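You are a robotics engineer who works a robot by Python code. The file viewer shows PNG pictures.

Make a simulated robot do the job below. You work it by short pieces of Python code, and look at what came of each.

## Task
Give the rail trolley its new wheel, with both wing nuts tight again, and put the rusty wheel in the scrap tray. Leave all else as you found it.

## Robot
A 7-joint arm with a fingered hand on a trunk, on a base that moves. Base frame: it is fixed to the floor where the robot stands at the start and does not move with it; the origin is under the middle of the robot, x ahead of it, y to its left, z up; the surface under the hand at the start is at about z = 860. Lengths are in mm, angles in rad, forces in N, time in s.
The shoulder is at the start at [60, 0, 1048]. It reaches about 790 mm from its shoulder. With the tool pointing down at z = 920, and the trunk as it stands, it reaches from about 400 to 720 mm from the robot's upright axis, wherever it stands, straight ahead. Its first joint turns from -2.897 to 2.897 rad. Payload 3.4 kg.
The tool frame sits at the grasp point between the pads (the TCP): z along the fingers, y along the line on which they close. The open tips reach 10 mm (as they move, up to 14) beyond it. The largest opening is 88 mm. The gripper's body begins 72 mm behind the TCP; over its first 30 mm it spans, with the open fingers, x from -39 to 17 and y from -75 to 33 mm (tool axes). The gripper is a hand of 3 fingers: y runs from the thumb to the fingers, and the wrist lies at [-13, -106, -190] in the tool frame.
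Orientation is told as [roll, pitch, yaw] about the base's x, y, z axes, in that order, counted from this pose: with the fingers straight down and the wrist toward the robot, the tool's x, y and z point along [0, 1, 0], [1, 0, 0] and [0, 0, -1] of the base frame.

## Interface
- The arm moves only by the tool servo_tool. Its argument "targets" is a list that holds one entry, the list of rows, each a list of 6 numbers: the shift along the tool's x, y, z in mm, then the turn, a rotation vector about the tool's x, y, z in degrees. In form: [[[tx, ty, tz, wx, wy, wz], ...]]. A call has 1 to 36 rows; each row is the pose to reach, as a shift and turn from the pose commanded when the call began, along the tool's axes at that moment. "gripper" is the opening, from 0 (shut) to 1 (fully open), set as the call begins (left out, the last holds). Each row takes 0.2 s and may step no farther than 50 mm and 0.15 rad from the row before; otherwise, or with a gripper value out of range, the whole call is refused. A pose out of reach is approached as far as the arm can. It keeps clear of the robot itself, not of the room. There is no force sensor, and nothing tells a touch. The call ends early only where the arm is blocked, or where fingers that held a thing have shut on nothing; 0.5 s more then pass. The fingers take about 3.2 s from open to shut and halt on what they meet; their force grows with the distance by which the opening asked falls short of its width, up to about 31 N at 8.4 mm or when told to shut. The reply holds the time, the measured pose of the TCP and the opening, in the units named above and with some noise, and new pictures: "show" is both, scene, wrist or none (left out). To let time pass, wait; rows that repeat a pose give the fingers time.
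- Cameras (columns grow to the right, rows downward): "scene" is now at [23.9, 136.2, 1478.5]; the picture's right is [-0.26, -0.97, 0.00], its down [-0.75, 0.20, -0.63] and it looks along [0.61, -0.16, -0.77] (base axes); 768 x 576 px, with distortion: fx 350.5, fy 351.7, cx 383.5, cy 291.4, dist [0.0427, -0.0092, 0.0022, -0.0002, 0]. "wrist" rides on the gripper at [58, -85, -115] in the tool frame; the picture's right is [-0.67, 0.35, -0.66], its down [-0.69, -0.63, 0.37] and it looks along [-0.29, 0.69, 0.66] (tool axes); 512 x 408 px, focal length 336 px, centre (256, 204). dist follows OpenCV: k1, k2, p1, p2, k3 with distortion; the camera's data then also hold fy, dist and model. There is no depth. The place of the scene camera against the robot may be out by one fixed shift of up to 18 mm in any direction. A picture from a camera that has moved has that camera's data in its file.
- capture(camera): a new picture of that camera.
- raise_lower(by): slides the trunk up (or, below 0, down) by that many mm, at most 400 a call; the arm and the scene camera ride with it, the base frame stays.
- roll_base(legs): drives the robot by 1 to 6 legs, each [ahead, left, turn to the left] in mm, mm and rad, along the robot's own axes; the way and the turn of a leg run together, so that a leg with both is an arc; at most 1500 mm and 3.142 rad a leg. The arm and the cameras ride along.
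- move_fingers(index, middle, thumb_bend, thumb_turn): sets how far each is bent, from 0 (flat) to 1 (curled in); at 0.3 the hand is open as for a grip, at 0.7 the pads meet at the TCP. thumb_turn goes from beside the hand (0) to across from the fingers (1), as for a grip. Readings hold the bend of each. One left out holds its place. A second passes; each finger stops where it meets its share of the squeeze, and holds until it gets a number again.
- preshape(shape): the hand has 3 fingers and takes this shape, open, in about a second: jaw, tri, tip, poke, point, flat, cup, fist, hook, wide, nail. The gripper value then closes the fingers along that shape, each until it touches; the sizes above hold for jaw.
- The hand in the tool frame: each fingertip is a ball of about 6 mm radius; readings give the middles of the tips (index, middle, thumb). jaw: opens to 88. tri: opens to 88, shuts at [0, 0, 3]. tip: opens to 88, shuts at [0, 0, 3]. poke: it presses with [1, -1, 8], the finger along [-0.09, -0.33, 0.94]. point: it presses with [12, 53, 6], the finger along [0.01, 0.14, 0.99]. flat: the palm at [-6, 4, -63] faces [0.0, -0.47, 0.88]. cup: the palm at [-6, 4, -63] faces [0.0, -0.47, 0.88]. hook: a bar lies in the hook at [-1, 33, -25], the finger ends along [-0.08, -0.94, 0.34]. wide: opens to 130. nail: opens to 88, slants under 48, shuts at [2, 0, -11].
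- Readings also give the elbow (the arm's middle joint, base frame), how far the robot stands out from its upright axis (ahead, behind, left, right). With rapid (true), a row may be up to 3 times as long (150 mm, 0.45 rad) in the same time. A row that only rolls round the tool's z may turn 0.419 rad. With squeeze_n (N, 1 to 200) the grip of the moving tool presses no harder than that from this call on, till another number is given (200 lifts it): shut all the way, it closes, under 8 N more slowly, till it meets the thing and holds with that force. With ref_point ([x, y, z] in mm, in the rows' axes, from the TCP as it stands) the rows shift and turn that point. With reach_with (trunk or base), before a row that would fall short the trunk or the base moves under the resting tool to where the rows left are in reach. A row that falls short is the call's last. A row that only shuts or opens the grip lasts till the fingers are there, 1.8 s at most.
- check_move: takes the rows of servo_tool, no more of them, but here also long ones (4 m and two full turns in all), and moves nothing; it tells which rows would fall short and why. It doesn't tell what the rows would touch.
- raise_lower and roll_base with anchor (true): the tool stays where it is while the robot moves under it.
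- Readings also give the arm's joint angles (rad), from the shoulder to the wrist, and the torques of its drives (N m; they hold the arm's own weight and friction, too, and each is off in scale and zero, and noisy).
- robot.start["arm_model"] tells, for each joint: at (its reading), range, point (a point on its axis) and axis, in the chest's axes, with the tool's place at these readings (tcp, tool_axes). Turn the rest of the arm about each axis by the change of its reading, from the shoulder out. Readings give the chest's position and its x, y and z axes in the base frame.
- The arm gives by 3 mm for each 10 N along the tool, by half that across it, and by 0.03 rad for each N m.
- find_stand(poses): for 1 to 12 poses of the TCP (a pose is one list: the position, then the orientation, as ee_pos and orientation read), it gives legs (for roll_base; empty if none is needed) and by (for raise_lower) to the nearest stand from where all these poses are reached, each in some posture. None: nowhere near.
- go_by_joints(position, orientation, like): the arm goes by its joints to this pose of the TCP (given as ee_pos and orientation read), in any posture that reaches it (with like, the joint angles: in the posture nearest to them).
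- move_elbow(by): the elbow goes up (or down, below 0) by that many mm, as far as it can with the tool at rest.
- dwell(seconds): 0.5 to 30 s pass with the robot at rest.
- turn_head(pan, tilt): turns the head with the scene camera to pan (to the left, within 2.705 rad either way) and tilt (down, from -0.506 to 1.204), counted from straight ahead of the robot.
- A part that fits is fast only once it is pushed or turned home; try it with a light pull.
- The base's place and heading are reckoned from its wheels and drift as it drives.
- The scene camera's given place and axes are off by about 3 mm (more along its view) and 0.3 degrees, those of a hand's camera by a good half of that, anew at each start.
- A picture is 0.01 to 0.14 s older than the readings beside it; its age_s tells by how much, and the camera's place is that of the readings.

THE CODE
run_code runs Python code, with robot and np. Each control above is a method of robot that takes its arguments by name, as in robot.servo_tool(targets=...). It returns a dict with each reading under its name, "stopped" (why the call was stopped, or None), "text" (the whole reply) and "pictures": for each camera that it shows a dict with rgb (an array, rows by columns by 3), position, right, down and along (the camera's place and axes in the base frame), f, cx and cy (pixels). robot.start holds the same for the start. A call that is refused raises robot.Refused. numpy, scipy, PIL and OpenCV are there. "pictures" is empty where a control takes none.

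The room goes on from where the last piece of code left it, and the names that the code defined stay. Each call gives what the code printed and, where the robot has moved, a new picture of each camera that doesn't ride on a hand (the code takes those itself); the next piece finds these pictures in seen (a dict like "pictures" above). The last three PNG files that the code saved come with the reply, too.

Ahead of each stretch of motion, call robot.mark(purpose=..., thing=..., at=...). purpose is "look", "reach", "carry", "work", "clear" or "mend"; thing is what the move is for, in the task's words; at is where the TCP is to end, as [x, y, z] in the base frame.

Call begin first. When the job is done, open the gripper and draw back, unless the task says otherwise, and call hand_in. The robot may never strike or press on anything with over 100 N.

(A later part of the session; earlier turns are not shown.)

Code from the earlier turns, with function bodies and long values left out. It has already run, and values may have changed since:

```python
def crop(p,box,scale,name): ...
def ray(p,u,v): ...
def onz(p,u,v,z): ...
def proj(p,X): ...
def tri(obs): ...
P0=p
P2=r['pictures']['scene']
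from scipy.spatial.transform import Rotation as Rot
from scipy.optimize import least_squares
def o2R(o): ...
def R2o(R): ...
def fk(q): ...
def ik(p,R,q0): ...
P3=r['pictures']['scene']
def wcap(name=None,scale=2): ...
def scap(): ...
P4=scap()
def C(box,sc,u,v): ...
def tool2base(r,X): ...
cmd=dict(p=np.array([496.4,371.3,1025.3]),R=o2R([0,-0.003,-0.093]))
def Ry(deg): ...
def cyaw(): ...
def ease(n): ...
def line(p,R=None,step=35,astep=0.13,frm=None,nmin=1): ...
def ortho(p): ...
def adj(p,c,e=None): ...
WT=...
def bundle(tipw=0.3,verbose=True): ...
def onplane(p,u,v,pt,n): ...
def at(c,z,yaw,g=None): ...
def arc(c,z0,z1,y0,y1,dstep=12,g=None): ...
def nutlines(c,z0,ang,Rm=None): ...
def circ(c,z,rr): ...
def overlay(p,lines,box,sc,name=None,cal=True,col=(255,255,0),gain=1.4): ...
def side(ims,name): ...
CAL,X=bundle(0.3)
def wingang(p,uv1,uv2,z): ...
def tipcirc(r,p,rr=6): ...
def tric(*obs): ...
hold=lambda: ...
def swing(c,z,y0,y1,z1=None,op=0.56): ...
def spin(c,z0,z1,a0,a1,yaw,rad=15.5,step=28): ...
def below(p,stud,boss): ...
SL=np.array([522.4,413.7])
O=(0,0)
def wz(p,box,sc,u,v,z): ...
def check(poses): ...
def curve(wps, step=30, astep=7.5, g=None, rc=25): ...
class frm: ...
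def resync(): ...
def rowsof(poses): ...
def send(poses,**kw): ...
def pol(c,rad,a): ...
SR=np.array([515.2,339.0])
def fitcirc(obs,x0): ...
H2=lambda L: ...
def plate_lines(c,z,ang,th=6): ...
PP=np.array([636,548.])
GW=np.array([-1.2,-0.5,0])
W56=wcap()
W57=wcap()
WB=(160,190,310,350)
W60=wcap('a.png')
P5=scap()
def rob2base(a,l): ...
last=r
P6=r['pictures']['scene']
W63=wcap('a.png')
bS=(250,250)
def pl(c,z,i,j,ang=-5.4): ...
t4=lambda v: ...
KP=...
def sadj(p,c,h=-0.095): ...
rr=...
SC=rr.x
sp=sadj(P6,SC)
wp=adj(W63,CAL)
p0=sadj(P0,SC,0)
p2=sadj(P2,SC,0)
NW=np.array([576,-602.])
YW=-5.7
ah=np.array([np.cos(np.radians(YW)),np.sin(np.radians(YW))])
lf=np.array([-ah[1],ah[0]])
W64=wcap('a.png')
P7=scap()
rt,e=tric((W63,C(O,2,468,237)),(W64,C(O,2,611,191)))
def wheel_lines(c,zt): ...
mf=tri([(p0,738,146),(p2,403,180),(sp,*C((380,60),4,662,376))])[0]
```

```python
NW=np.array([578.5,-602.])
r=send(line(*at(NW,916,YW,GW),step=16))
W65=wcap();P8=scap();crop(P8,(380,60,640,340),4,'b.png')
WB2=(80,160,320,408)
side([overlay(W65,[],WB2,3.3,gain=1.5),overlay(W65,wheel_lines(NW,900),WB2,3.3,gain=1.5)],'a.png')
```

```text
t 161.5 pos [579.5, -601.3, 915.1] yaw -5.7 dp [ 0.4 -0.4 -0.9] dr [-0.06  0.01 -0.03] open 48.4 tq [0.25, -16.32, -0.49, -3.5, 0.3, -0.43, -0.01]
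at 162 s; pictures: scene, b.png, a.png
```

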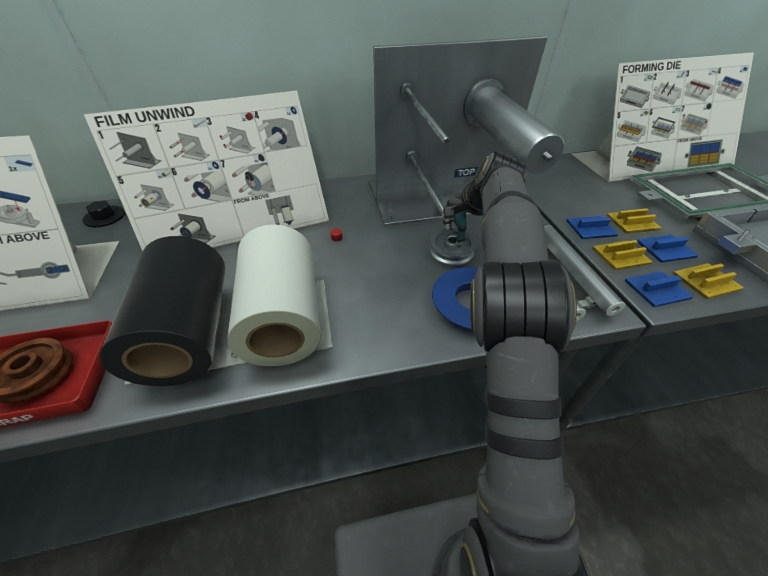

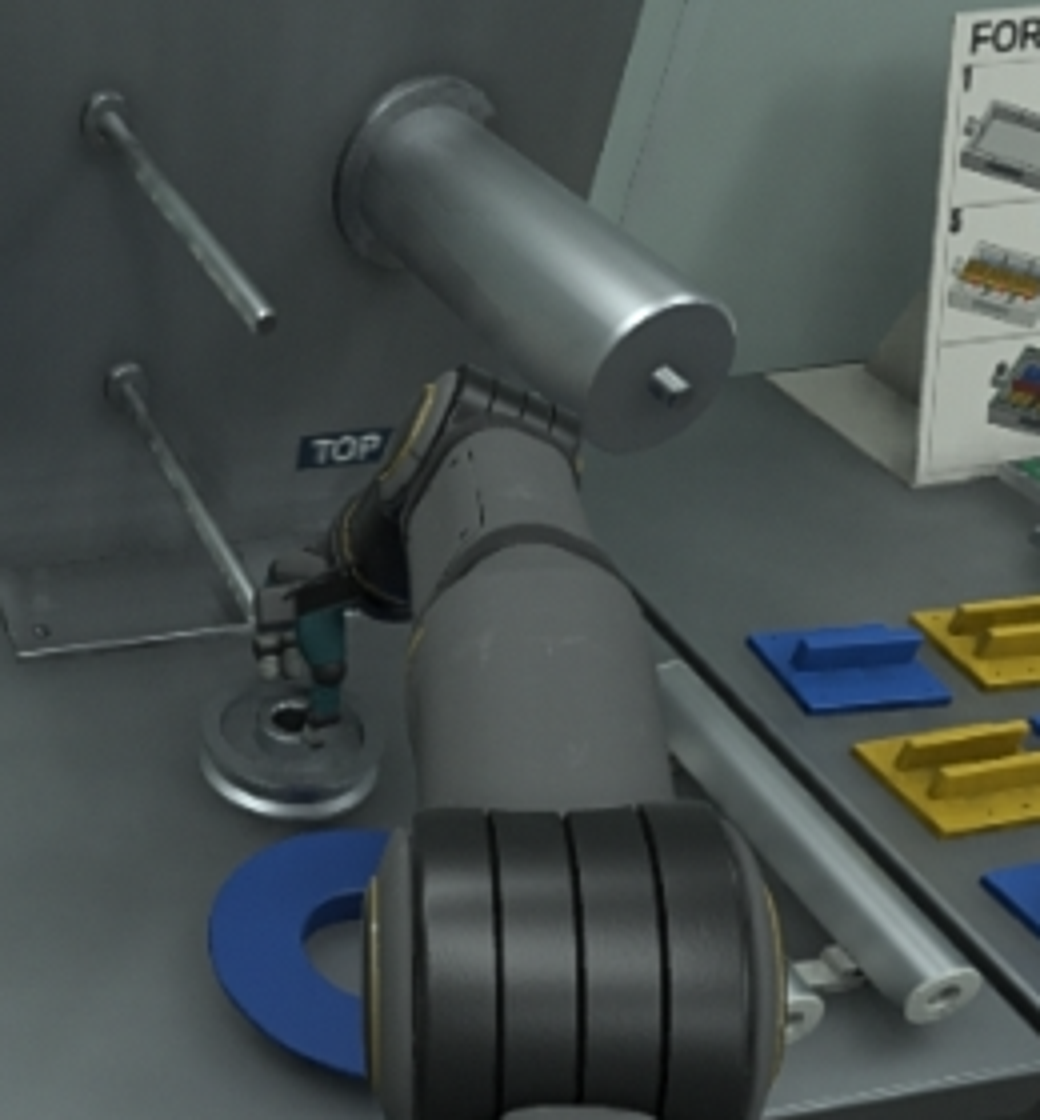

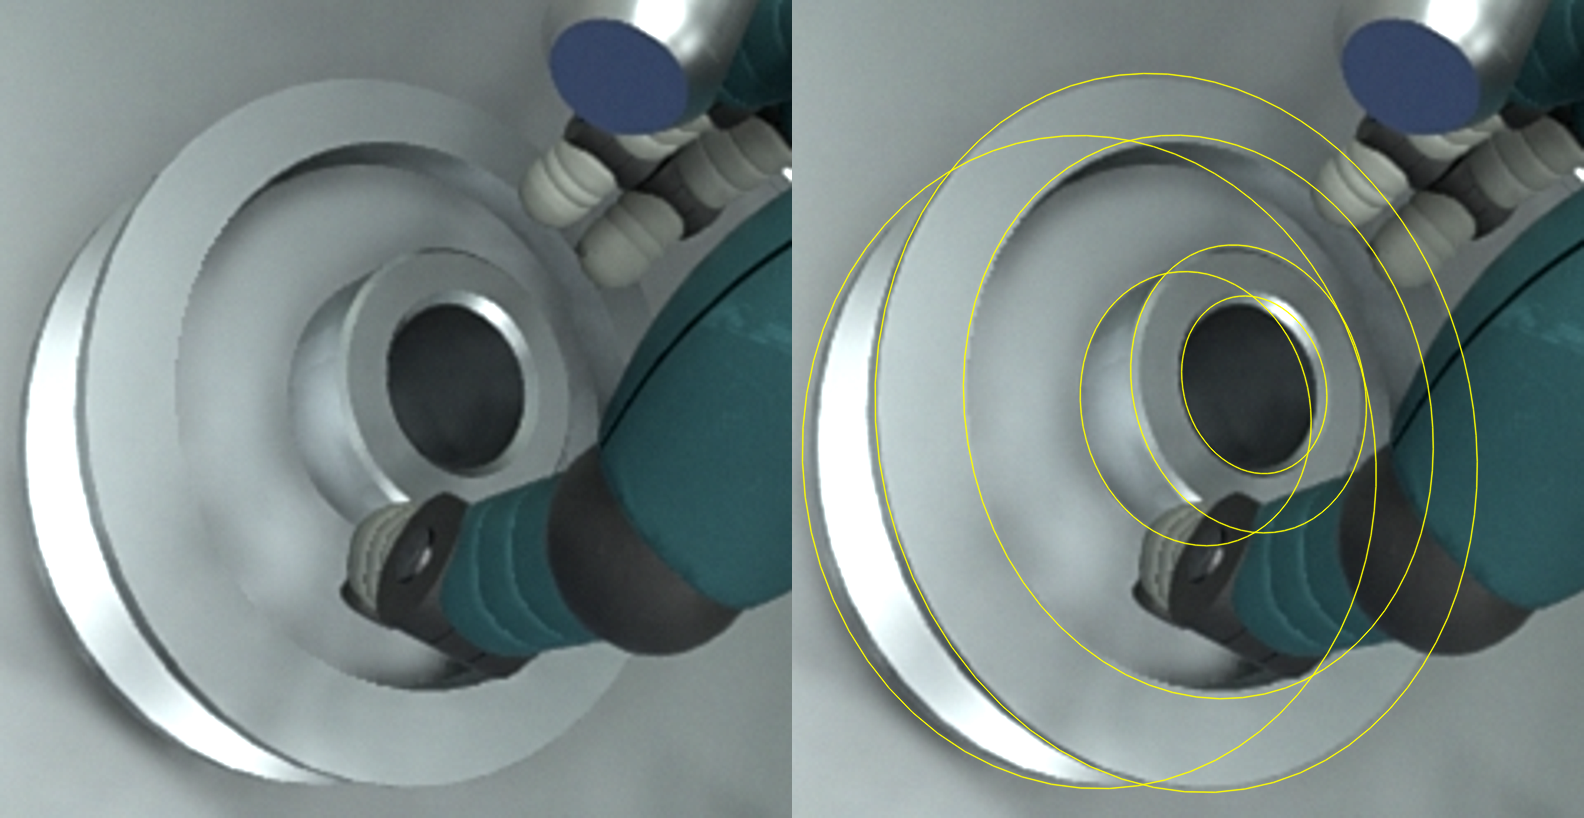

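```python
print(tri([(sp,*C((380,60),4,292,718)),(adj(W63,CAL),*C(O,2,443,348)),(adj(W65,CAL),*C(WB2,3.3,461,384))]))
print(tric((W63,C(O,2,443,348)),(W65,C(WB2,3.3,461,384))))
H3=lambda L:[C(WB2,3.3,*a) for a in L];H5=lambda L:[C((140,120),5,*a) for a in L]
print(fitcirc([(W65,H3([(380,141),(260,190),(195,280),(176,400),(215,555),(420,688),(500,680),(470,162)])),(W64,H5([(430,166),(315,213),(253,380),(330,610),(570,755),(670,725)]))],[578,-602,894,41]))
print(fitcirc([(W65,H3([(355,78),(160,178),(90,400),(140,595),(250,725),(410,786),(560,740),(620,670)])),(W64,H5([(390,94),(230,172),(172,380),(250,640),(400,795),(570,851)]))],[578,-602,894,51]))
print(tric((W63,C(O,2,468,237)),(W64,C(O,2,611,191)),(W65,C(WB2,3.3,618,77))))
```

```text
(array([ 579.068, -602.391,  898.078]), [1.2460152071276853, 1.0944938057850067, 0.16673688781713292])
(array([ 580.307, -603.594,  895.592]), [0.14721918612792603, 0.14721918612813142])
(array([ 579.1, -602.1,  891.9,   40.8]), np.float64(0.53))
(array([ 581.4, -604. ,  889.5,   53.2]), np.float64(0.49))
(array([ 546.72 , -557.434,  990.299]), [1.1655174115750402, 0.9773132681628295, 0.28736781521909965])
at 162 s; pictures: none, as the robot has not moved
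```

```python
NW=np.array([579.5,-602.7]);GW=np.array([-1.2,-1.0,0])
r=send(line(*at(NW,894.3,YW,GW),step=10))
W66=wcap()
r=send(hold(),gripper=0,squeeze_n=200);print(r['fingertips'])
W67=wcap()
robot.mark(purpose='carry',thing='new wheel',at=[522.4,413.7,927])
r=send([at(NW,z,YW,GW) for z in (897,902,909)]);print(r['fingertips'])
W68=wcap()
side([overlay(w,[],WB,3.5,gain=1.4) for w in(W66,W67,W68)],'a.png')
```

```text
t 162.7 pos [581.7, -601.1, 896.2] yaw -5.7 dp [1.1 0.5 1.9] dr [-0.08 -0.22  0.03] open 48.5 tq [-0.04, -15.73, -0.54, -2.88, 0.1, -0.39, -0.03]
t 164.3 pos [582.0, -599.3, 895.1] yaw -5.7 dp [1.4 2.3 0.8] dr [-0.01 -0.06  0.03] open 29.7 tq [1.37, -15.26, -2.0, -2.99, -0.39, -0.38, 0.0]
[[1.2, 20.8, 3.0], [-10.3, 22.0, 2.9], [1.3, -23.8, 3.5]]
t 165.5 pos [580.9, -602.6, 908.7] yaw -5.7 dp [ 0.3 -1.  -0.3] dr [ 0.11 -0.07  0.03] open 24.9 tq [0.8, -23.55, -1.83, -5.62, 0.37, -1.2, 0.02]
[[7.8, 17.4, 3.2], [-9.6, 22.9, 4.0], [-3.6, -23.8, 1.9]]
at 166 s; pictures: scene, a.png
```

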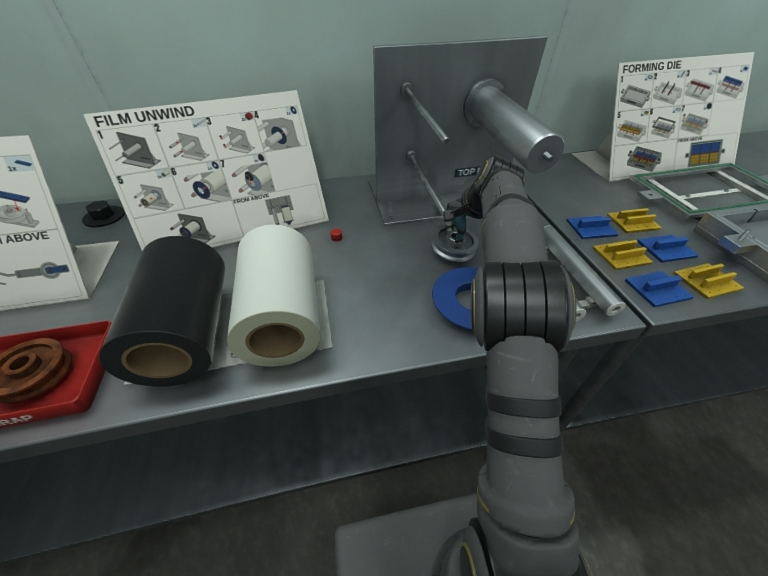

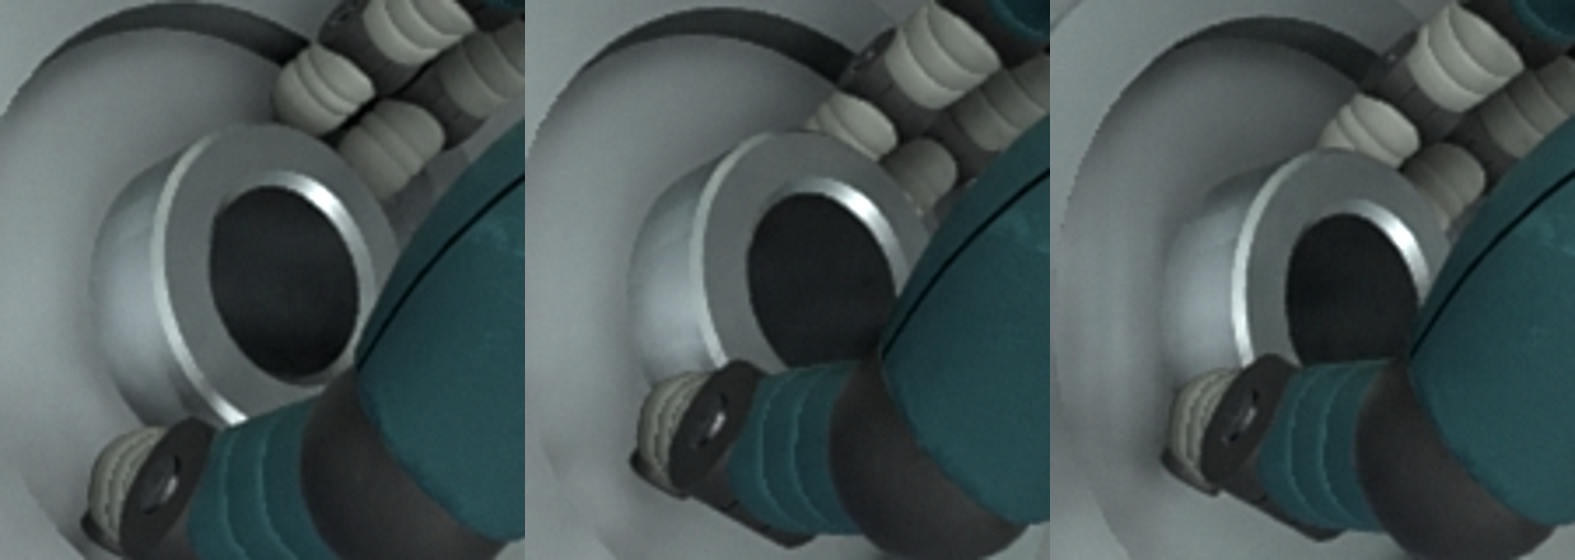

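```python
r=robot.dwell(seconds=2);last=r;print(r['opening'],r['fingertips'],r['joint torques'])
W69=wcap()
WB3=(80,150,320,408)
side([overlay(w,[],WB3,3.2,gain=1.4) for w in(W68,W69)],'a.png')
d=np.abs(W69['rgb'].astype(int)-W68['rgb']).sum(2)
crop(np.clip(d*3,0,255).astype(np.uint8),WB3,3,'b.png')
side([overlay(w,[],WB3,3.2,gain=1.4) for w in(W67,W60)],'c.png')
```

```text
0.0 [[6.2, 2.3, 2.8], [-9.8, 4.1, 3.0], [-1.6, -2.2, 1.6]] [0.31, -16.09, -0.8, -3.11, 0.09, -0.36, 0.0]
at 168 s; pictures: scene, a.png, b.png, c.png
```

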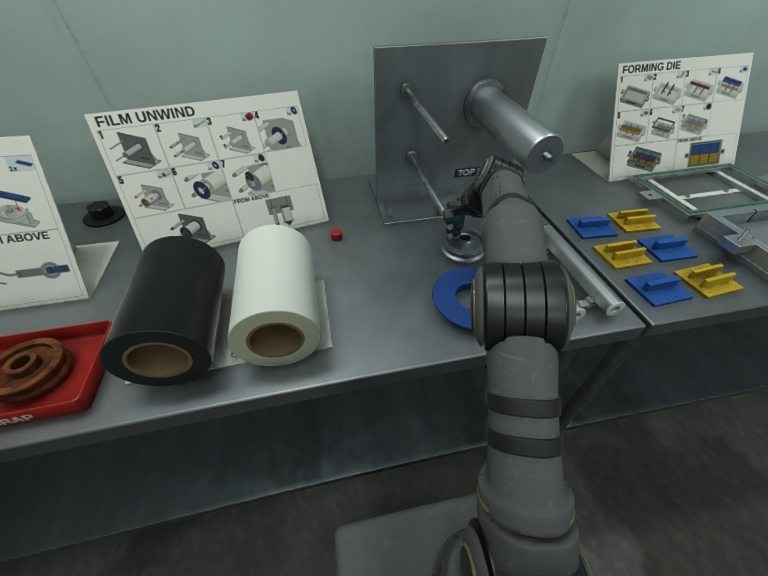

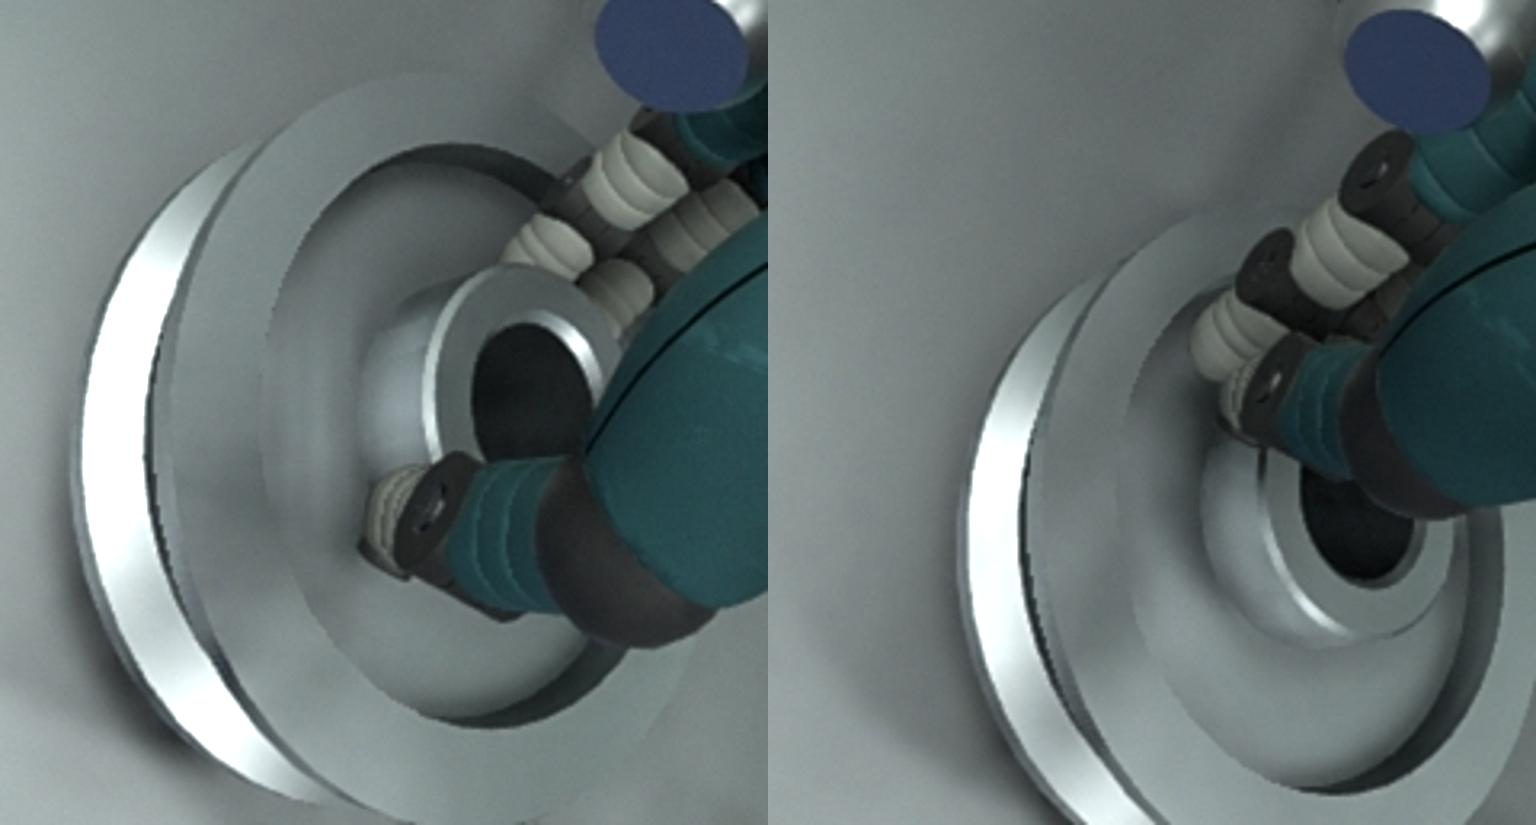

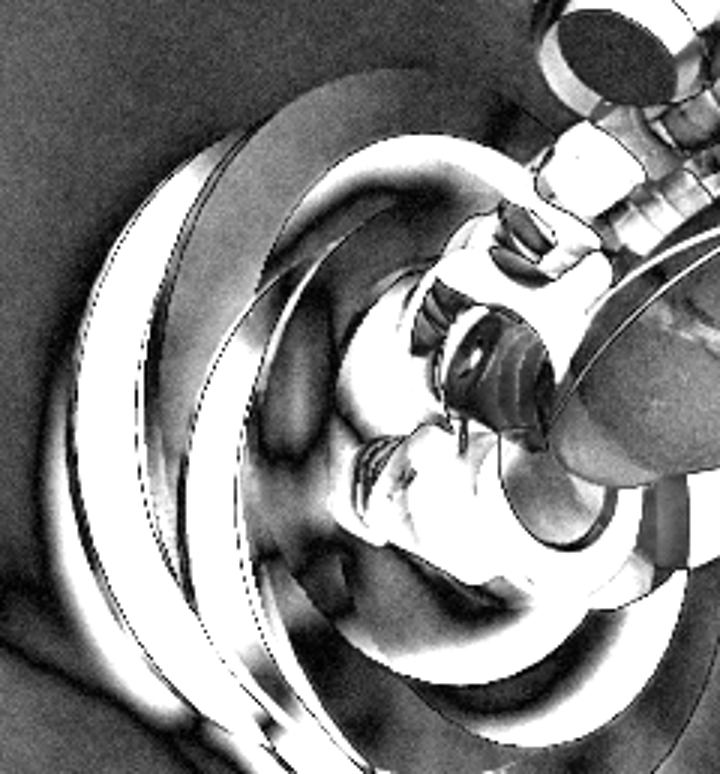

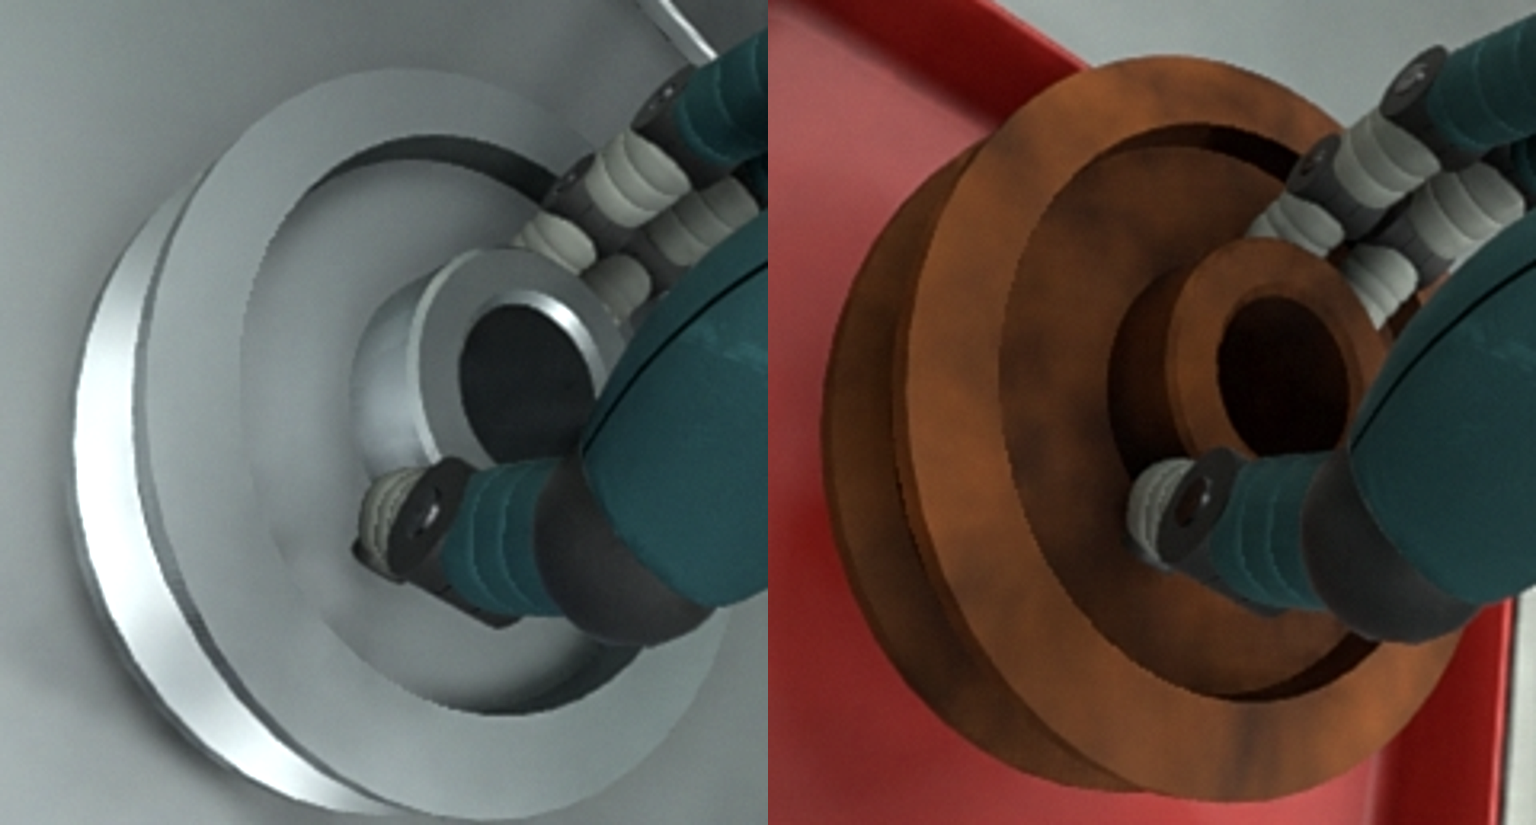

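```python
from scipy.ndimage import map_coordinates, gaussian_filter
WTc=adj(WT,CAL)
def wheel_pts(x,r_,h,t):
    R=Rot.from_rotvec([x[3],x[4],0]).as_matrix()
    return x[:3]+np.c_[r_*np.cos(t),r_*np.sin(t),h+0*t]@R.T
def fitwheel(picks,box,sc,x0=(-1,-1,-3,0,0)):
    t=np.linspace(0,2*np.pi,1440)
    def f(x):
        out=[]
        for (r_,h),uvs in picks.items():
            P=proj(WTc,wheel_pts(x,r_,h,t));cen=P.mean(0)
            for uv in uvs:
                q=np.array(C(box,sc,*uv));d=np.linalg.norm(P-q,axis=1);i=min(d.argmin(),1438)
                tg=P[i+1]-P[i];n=np.array([tg[1],-tg[0]])/np.linalg.norm(tg);out.append((q-P[i])@n)
        return out
    r=least_squares(f,np.array(x0,float),x_scale=[1,1,1,.02,.02],diff_step=None)
    return r.x,r.fun.std()
def show_wheel(w,x,box=WB3,sc=3.2):
    t=np.linspace(0,2*np.pi,72);q=dict(WT,rgb=w['rgb'])
    return overlay(q,[wheel_pts(x,a,b,t) for a,b in((41,6),(52,6.7),(21,0.7),(12.5,1),(21,14),(52,31.5))],box,sc)
pk67={(41,6):[(450,134),(325,177),(242,345),(275,530),(380,675),(500,715),(590,683)],(52,6.7):[(420,68),(260,120),(135,400),(190,630),(300,757),(480,819),(630,775)],(21,.7):[(500,247),(408,355),(430,440),(590,290)],(52,31.5):[(73,440),(110,270),(130,640),(260,780)]}
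pk68={(41,6):[(455,143),(350,180),(263,400),(300,570),(400,697),(490,729),(590,697)],(52,6.7):[(420,72),(290,112),(156,420),(205,635),(310,770)],(21,.7):[(510,263),(422,385),(430,445),(590,300)],(52,31.5):[(70,460),(120,250),(120,640),(260,785)]}
pk60={(41,6):[(432,123),(330,157),(231,360),(270,540),(370,665),(475,702),(570,668)],(52,6.7):[(405,55),(250,108),(126,400),(180,615),(300,748),(470,801),(620,745)],(21,.7):[(490,237),(399,355),(420,435),(570,280)],(52,31.5):[(54,440),(100,245),(110,630),(260,770)]}
ims=[]
for n,w,pk in(('new, on bench',W67,pk67),('new, lifted',W68,pk68),('rusty',W60,pk60)):
    x,e=fitwheel(pk,WB3,3.2);print(n,x[:3].round(1),np.degrees(x[3:]).round(1),round(e,2));ims.append(show_wheel(w,x,sc=2.3))
side(ims,'a.png')
```

```text
new, on bench [-3.1 -0.5 -4.6] [-2.3 -0.6] 1.75
new, lifted [-5.7 -0.9 -3.1] [-1.7  5.7] 1.37
rusty [-1.4  0.4 -2.4] [-1.8  2.5] 1.55
at 168 s; pictures: a.png
```

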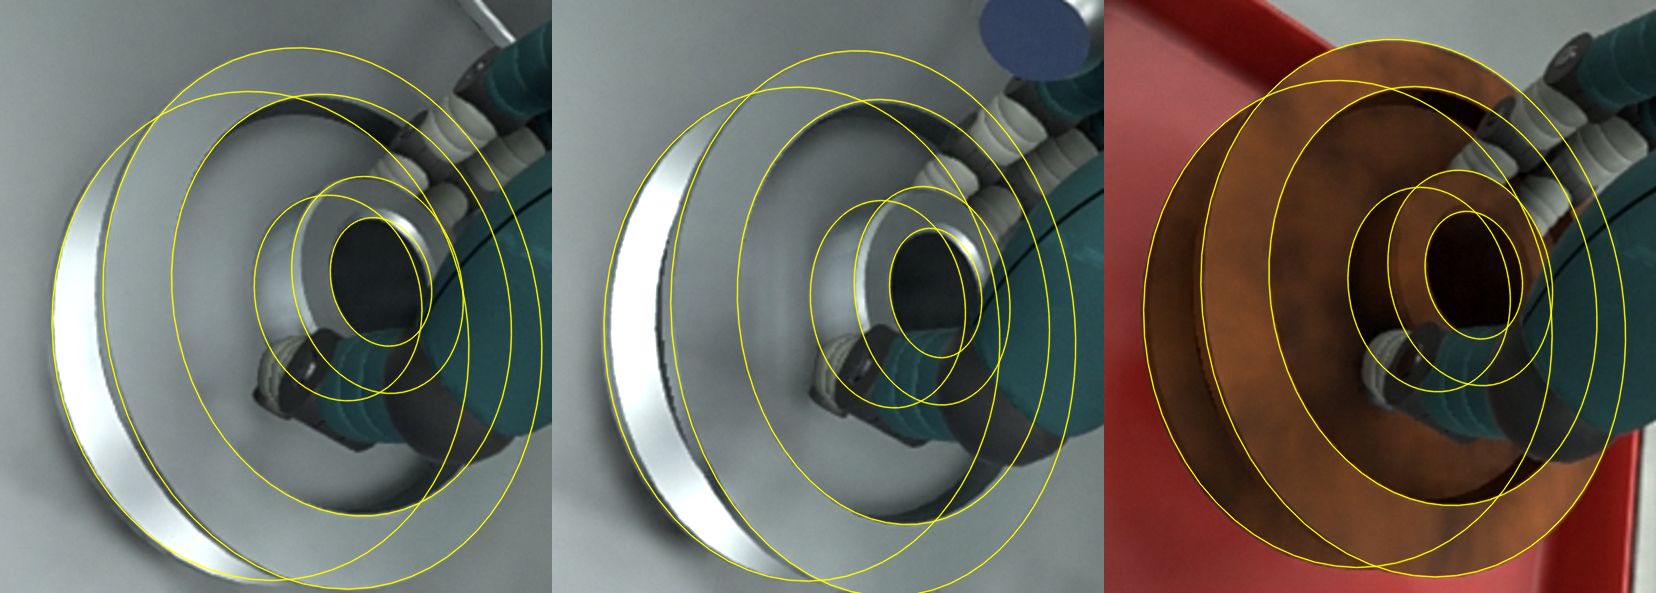

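```python
def fitxy(w,picks,box,sc,zt,c0):
    q=adj(w,CAL)
    P=[(onz(q,*C(box,sc,*uv),zt-h)[:2],r_) for (r_,h),uvs in picks.items() for uv in uvs]
    r=least_squares(lambda c:[np.linalg.norm(p-c)-r_ for p,r_ in P],c0);return r.x.round(1),r.fun.mean().round(2),r.fun.std().round(2)
print(fitxy(W67,{k:v for k,v in pk67.items() if k[0]!=52},WB3,3.2,897.7,NW))
res=fitxy(W69,{(41,6):[(400,318),(355,480),(390,650),(480,765),(570,795),(680,745),(735,570)],(21,.7):[(490,470),(530,590),(605,638),(680,575)]},WB3,3.2,897.7,NW);print(res)
NW=res[0];YW=-17
robot.mark(purpose='mend',thing='new wheel',at=[*map(float,NW),894.3])
GW=np.array([0.3,-0.8,0])
p_=cmd['p']+cmd['R']@GW
r=send(curve([(p_[0],p_[1],919,-5.7),(*NW,917,YW)],g=GW,step=7,astep=3,rc=6),gripper=0.56)
if r['opening']<46: r=send(hold())
W70=wcap();P9=scap();crop(P9,(380,60,640,340),4,'b.png')
side([overlay(W70,[],WB2,3.3,gain=1.5),overlay(W70,wheel_lines(NW,897.7),WB2,3.3,gain=1.5)],'a.png')
```

```text
(array([ 580.6, -603.8]), np.float64(0.07), np.float64(0.57))
(array([ 579.9, -632.2]), np.float64(0.21), np.float64(0.69))
t 169.6 pos [580.3, -633.0, 916.5] yaw -17.0 dp [-0.3 -0.3 -0.5] dr [-0.05  0.02  0.04] open 50.5 tq [-0.13, -17.06, -1.27, -3.11, 0.06, -0.47, 0.03]
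at 170 s; pictures: scene, b.png, a.png
```

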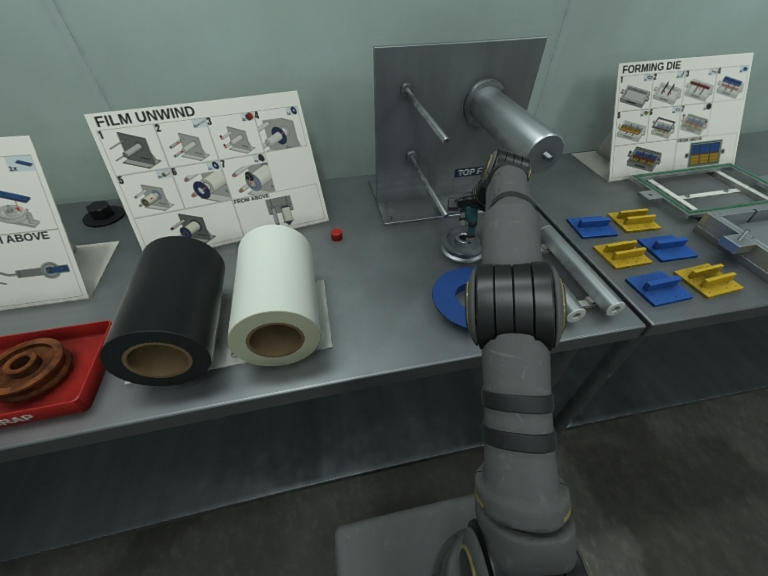

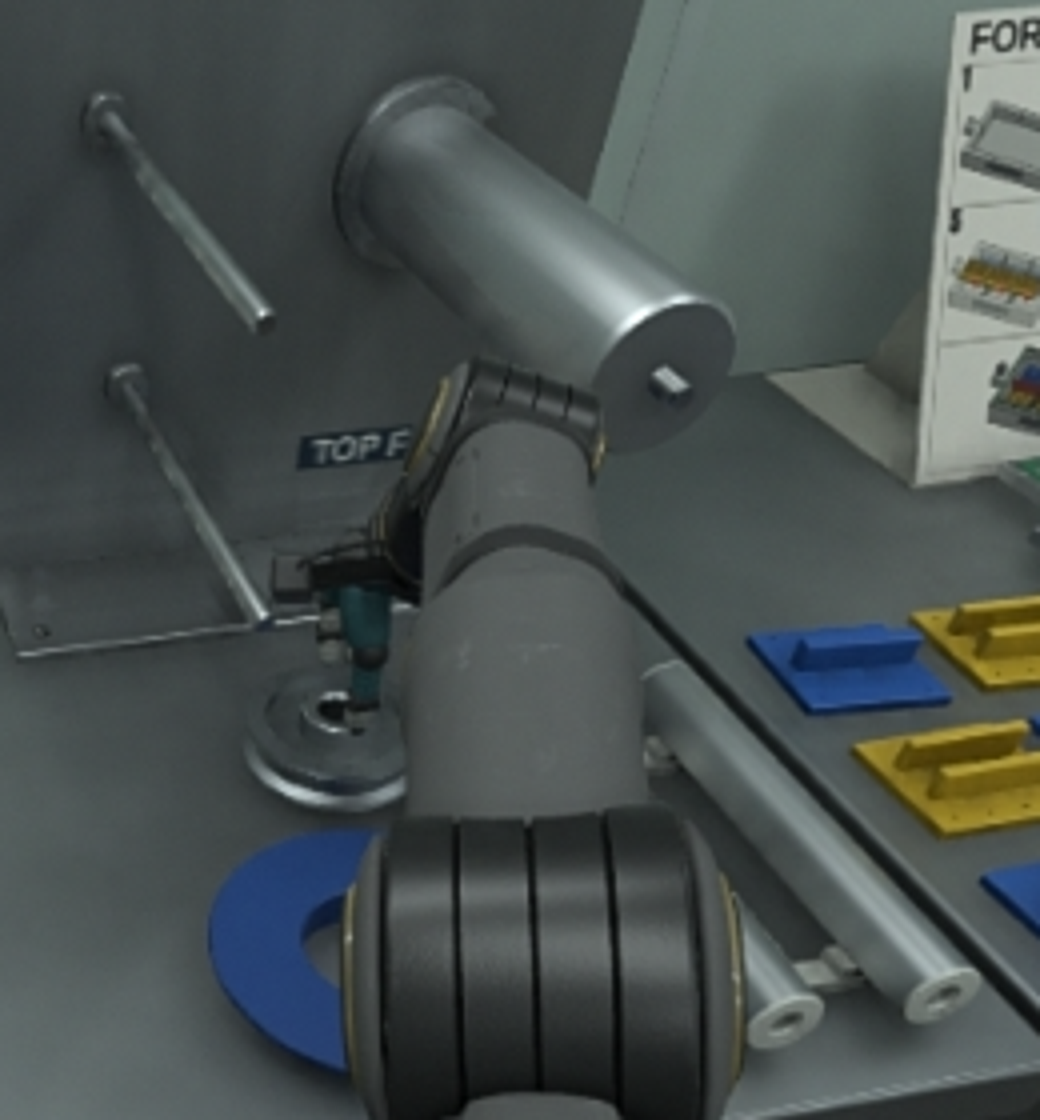

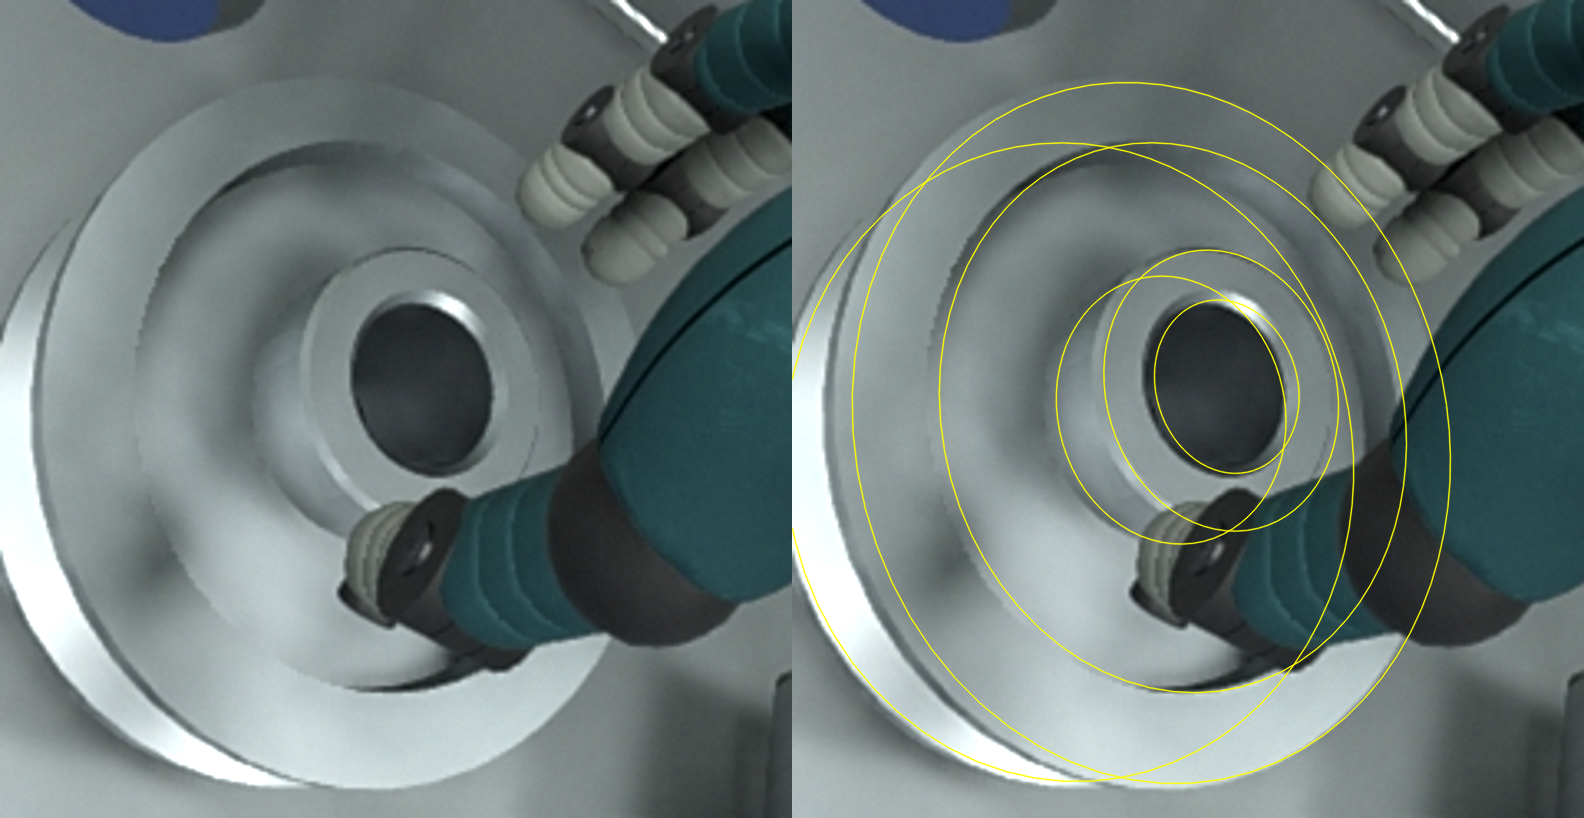

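```python
NW=NW+0.7*lf
r=send(line(*at(NW,894.3,YW,GW),step=10))
W71=wcap()
ARCS=[(41,6,-60,75),(21,.7,-25,70),(12.3,1.0,20,150),(41,14,40,80)]
def autofit(w,x0,free=(0,1),arcs=ARCS):
    g=gaussian_filter(w['rgb'].astype(float).sum(2),0.7);g=np.log(g+40)
    x=np.array(x0,float)
    for rng_ in (5,3,2):
        D=[]
        for r_,h,a0,a1 in arcs:
            t=np.radians(np.arange(a0,a1,4.));P=proj(WTc,wheel_pts(x,r_,h,t));P2=proj(WTc,wheel_pts(x,r_,h,t+.01))
            tg=P2-P;n=np.c_[tg[:,1],-tg[:,0]]/np.linalg.norm(tg,axis=1)[:,None]
            s_=np.arange(-rng_,rng_+.01,.25);Q=P[:,None]+s_[None,:,None]*n[:,None]
            v=map_coordinates(g,[Q[...,1],Q[...,0]],order=1);dv=np.abs(np.gradient(v,axis=1));k=dv.argmax(1)
            D.append((r_,h,t,P+s_[k][:,None]*n,n,np.minimum(dv.max(1)/0.015,1)))
        def f(y):
            xx=x.copy();xx[list(free)]=y
            return np.concatenate([((proj(WTc,wheel_pts(xx,r_,h,t))-Q)*n).sum(1)*w_ for r_,h,t,Q,n,w_ in D])
        rr=least_squares(f,x[list(free)],loss='soft_l1',f_scale=.5);x[list(free)]=rr.x
    return x
ims=[]
for n,w,x0 in(('rusty pre',W56,[0,0,-3,0,0]),('rusty shut',W57,[-1,0,-3,0,0]),('new pre',W66,[-1,-1,-3,0,0]),('new shut',W67,[-3,-1,-3,0,0]),('now',W71,[1,-1,-3,0,0])):
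    x=autofit(w,x0);print(n,x.round(2));ims.append(show_wheel(w,x,(140,170,300,340),2))
side(ims,'a.png')
side([overlay(w,[],WB,3.5,gain=1.4) for w in(W56,W66,W71)],'b.png')
```

```text
t 170.7 pos [580.6, -632.4, 895.5] yaw -17.0 dp [-0.  -0.4  1.2] dr [-0.07 -0.22 -0.02] open 50.0 tq [-0.21, -14.81, -0.73, -2.54, 0.09, -0.37, -0.02]
rusty pre [-0.68  0.57 -3.    0.    0.  ]
rusty shut [-1.17  1.42 -3.    0.    0.  ]
new pre [-1.54 -0.48 -3.    0.    0.  ]
new shut [-3.42  0.12 -3.    0.    0.  ]
now [ 1.65 -0.76 -3.    0.    0.  ]
at 171 s; pictures: scene, a.png, b.png
```

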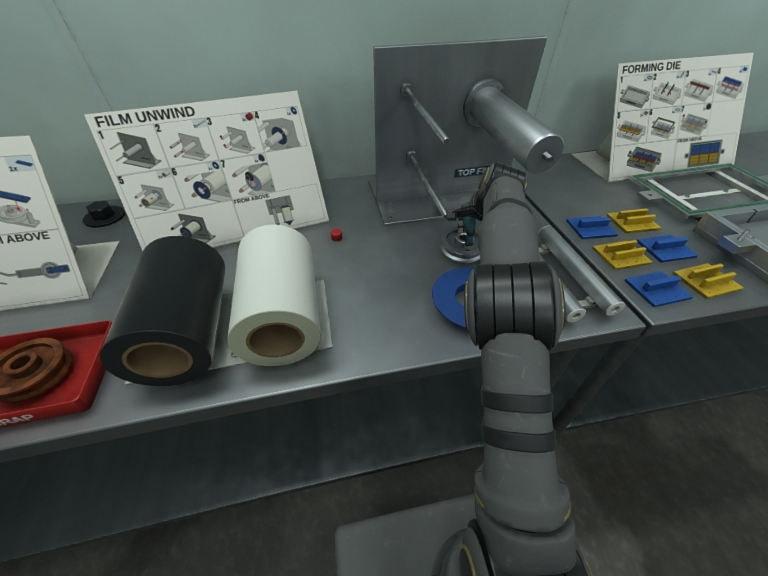

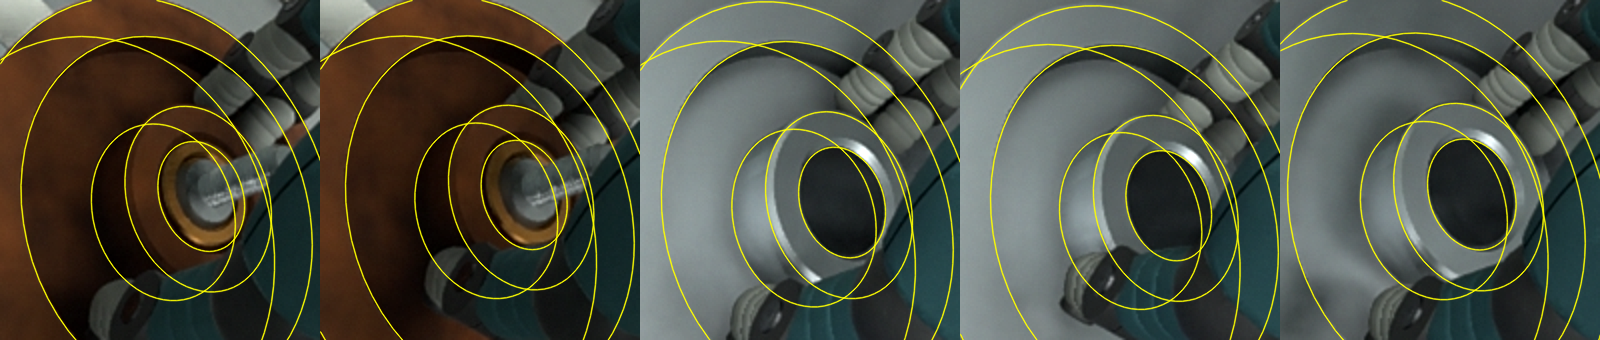

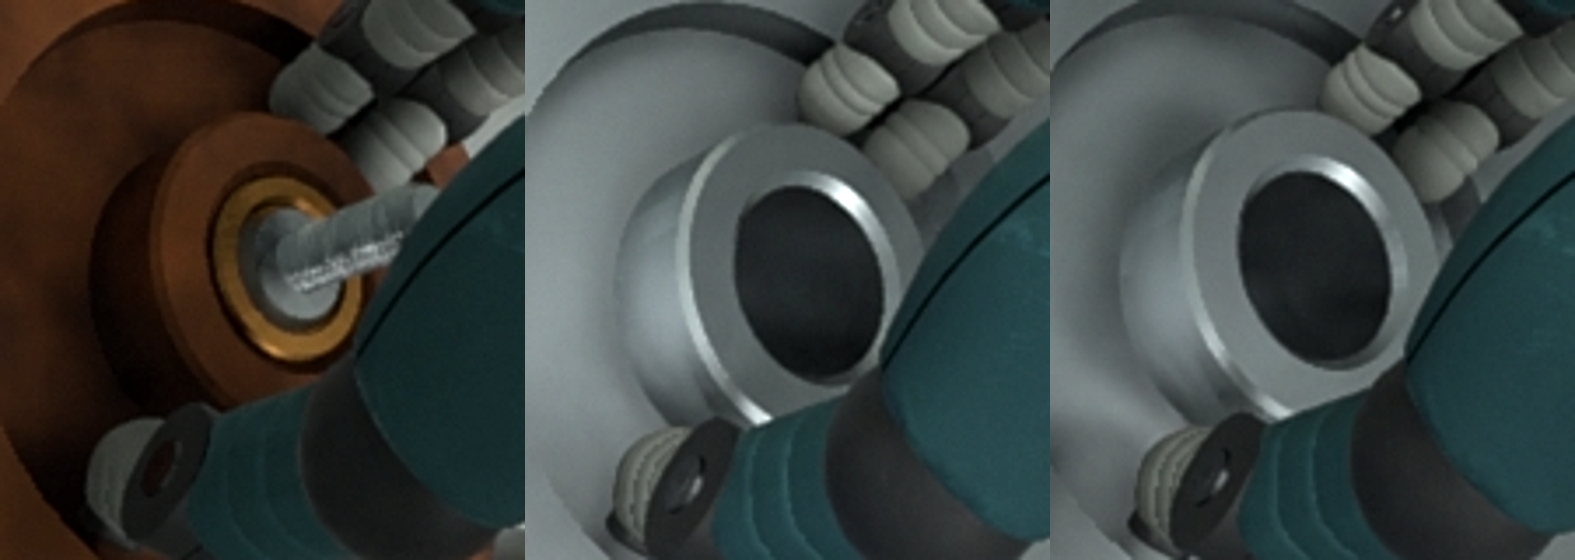

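```python
def nudge(dx=0,dy=0,dz=0): return (cmd['p']+cmd['R']@[dx,dy,0]+[0,0,dz],cmd['R'])
r=send([nudge(1.8,-0.4,0.7)])
W72=wcap();x=autofit(W72,[0,0,-3,0,0]);print(x)
if abs(x[0]+0.2)<0.6:
    r=send(hold(),gripper=0,squeeze_n=200);print(r['fingertips'])
    W73=wcap();print(autofit(W73,x))
    side([overlay(w,[],WB,3.5,gain=1.4) for w in(W57,W72,W73)],'b.png')
```

```text
t 171.4 pos [581.3, -630.6, 896.0] yaw -17.1 dp [ 0.5 -0.4  1. ] dr [ 0.02 -0.13 -0.13] open 49.8 tq [-0.38, -15.11, -0.84, -3.37, 0.16, -0.43, 0.05]
[-0.386 -0.103 -3.     0.     0.   ]
t 173.1 pos [579.7, -630.6, 893.9] yaw -17.1 dp [-1.1 -0.4 -1.1] dr [ 0.05 -0.02 -0.13] open 28.4 tq [-0.73, -16.14, -0.7, -3.41, 0.2, -0.11, 0.04]
[[6.1, 21.0, 3.7], [-8.4, 21.0, 2.3], [-0.6, -25.7, 1.9]]
[-0.278 -0.7   -3.     0.     0.   ]
at 173 s; pictures: scene, b.png
```

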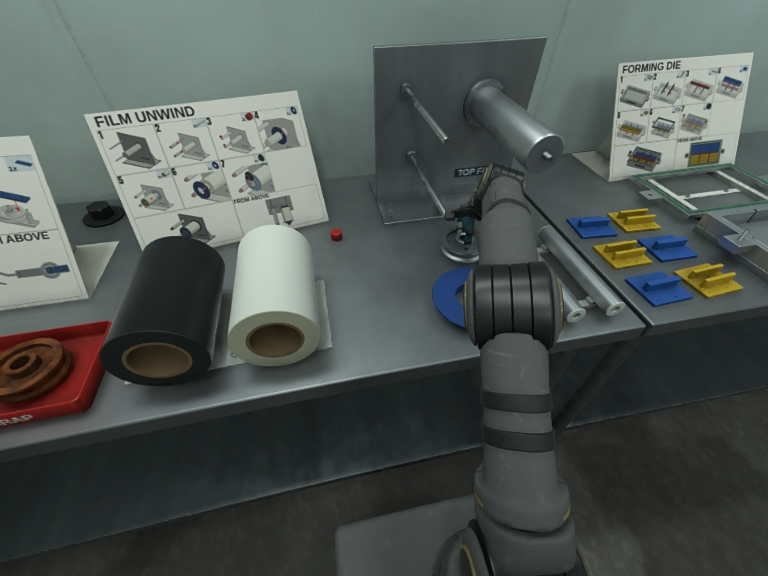

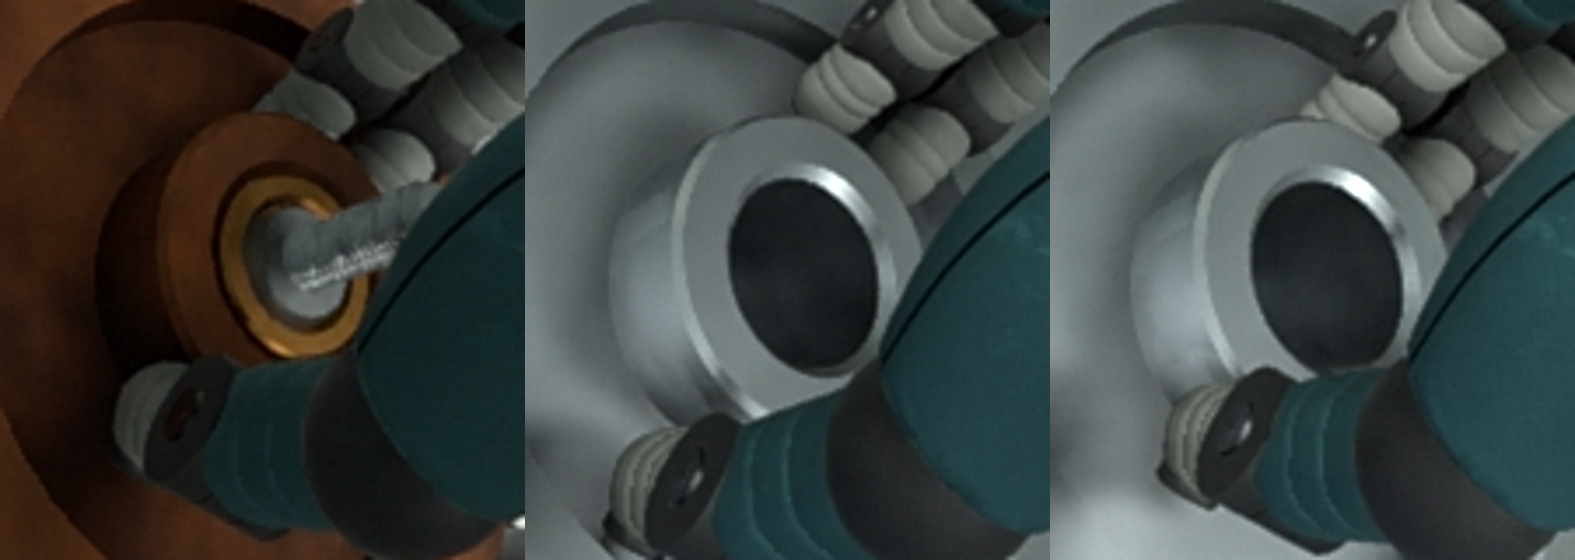

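```python
robot.mark(purpose='carry',thing='new wheel',at=[522.4,413.7,927])
r=send([nudge(dz=d) for d in(2,4.5,7,9)]);print(r['fingertips'])
W74=wcap();print(autofit(W74,x))
r=robot.dwell(seconds=3);last=r;print(r['opening'],r['fingertips'],r['joint torques'])
W75=wcap();print(autofit(W75,x))
side([overlay(w,[],WB3,2.2,gain=1.4) for w in(W73,W74,W75)],'b.png')
```

```text
t 174.3 pos [581.8, -631.5, 899.9] yaw -17.1 dp [ 1.  -1.3 -4.1] dr [ 0.05 -0.02 -0.07] open 26.1 tq [0.17, -25.2, -1.83, -6.05, 0.51, -1.03, 0.1]
[[7.0, 19.9, 2.6], [-9.3, 19.1, 3.2], [-0.6, -25.7, 1.9]]
[ 0.095 -1.641 -3.     0.     0.   ]
25.6 [[6.8, 20.7, 2.8], [-8.2, 20.1, 3.9], [0.8, -25.8, 3.2]] [0.11, -24.68, -1.74, -5.91, 0.56, -1.08, 0.07]
[ 0.565 -1.791 -3.     0.     0.   ]
at 177 s; pictures: scene, b.png
```

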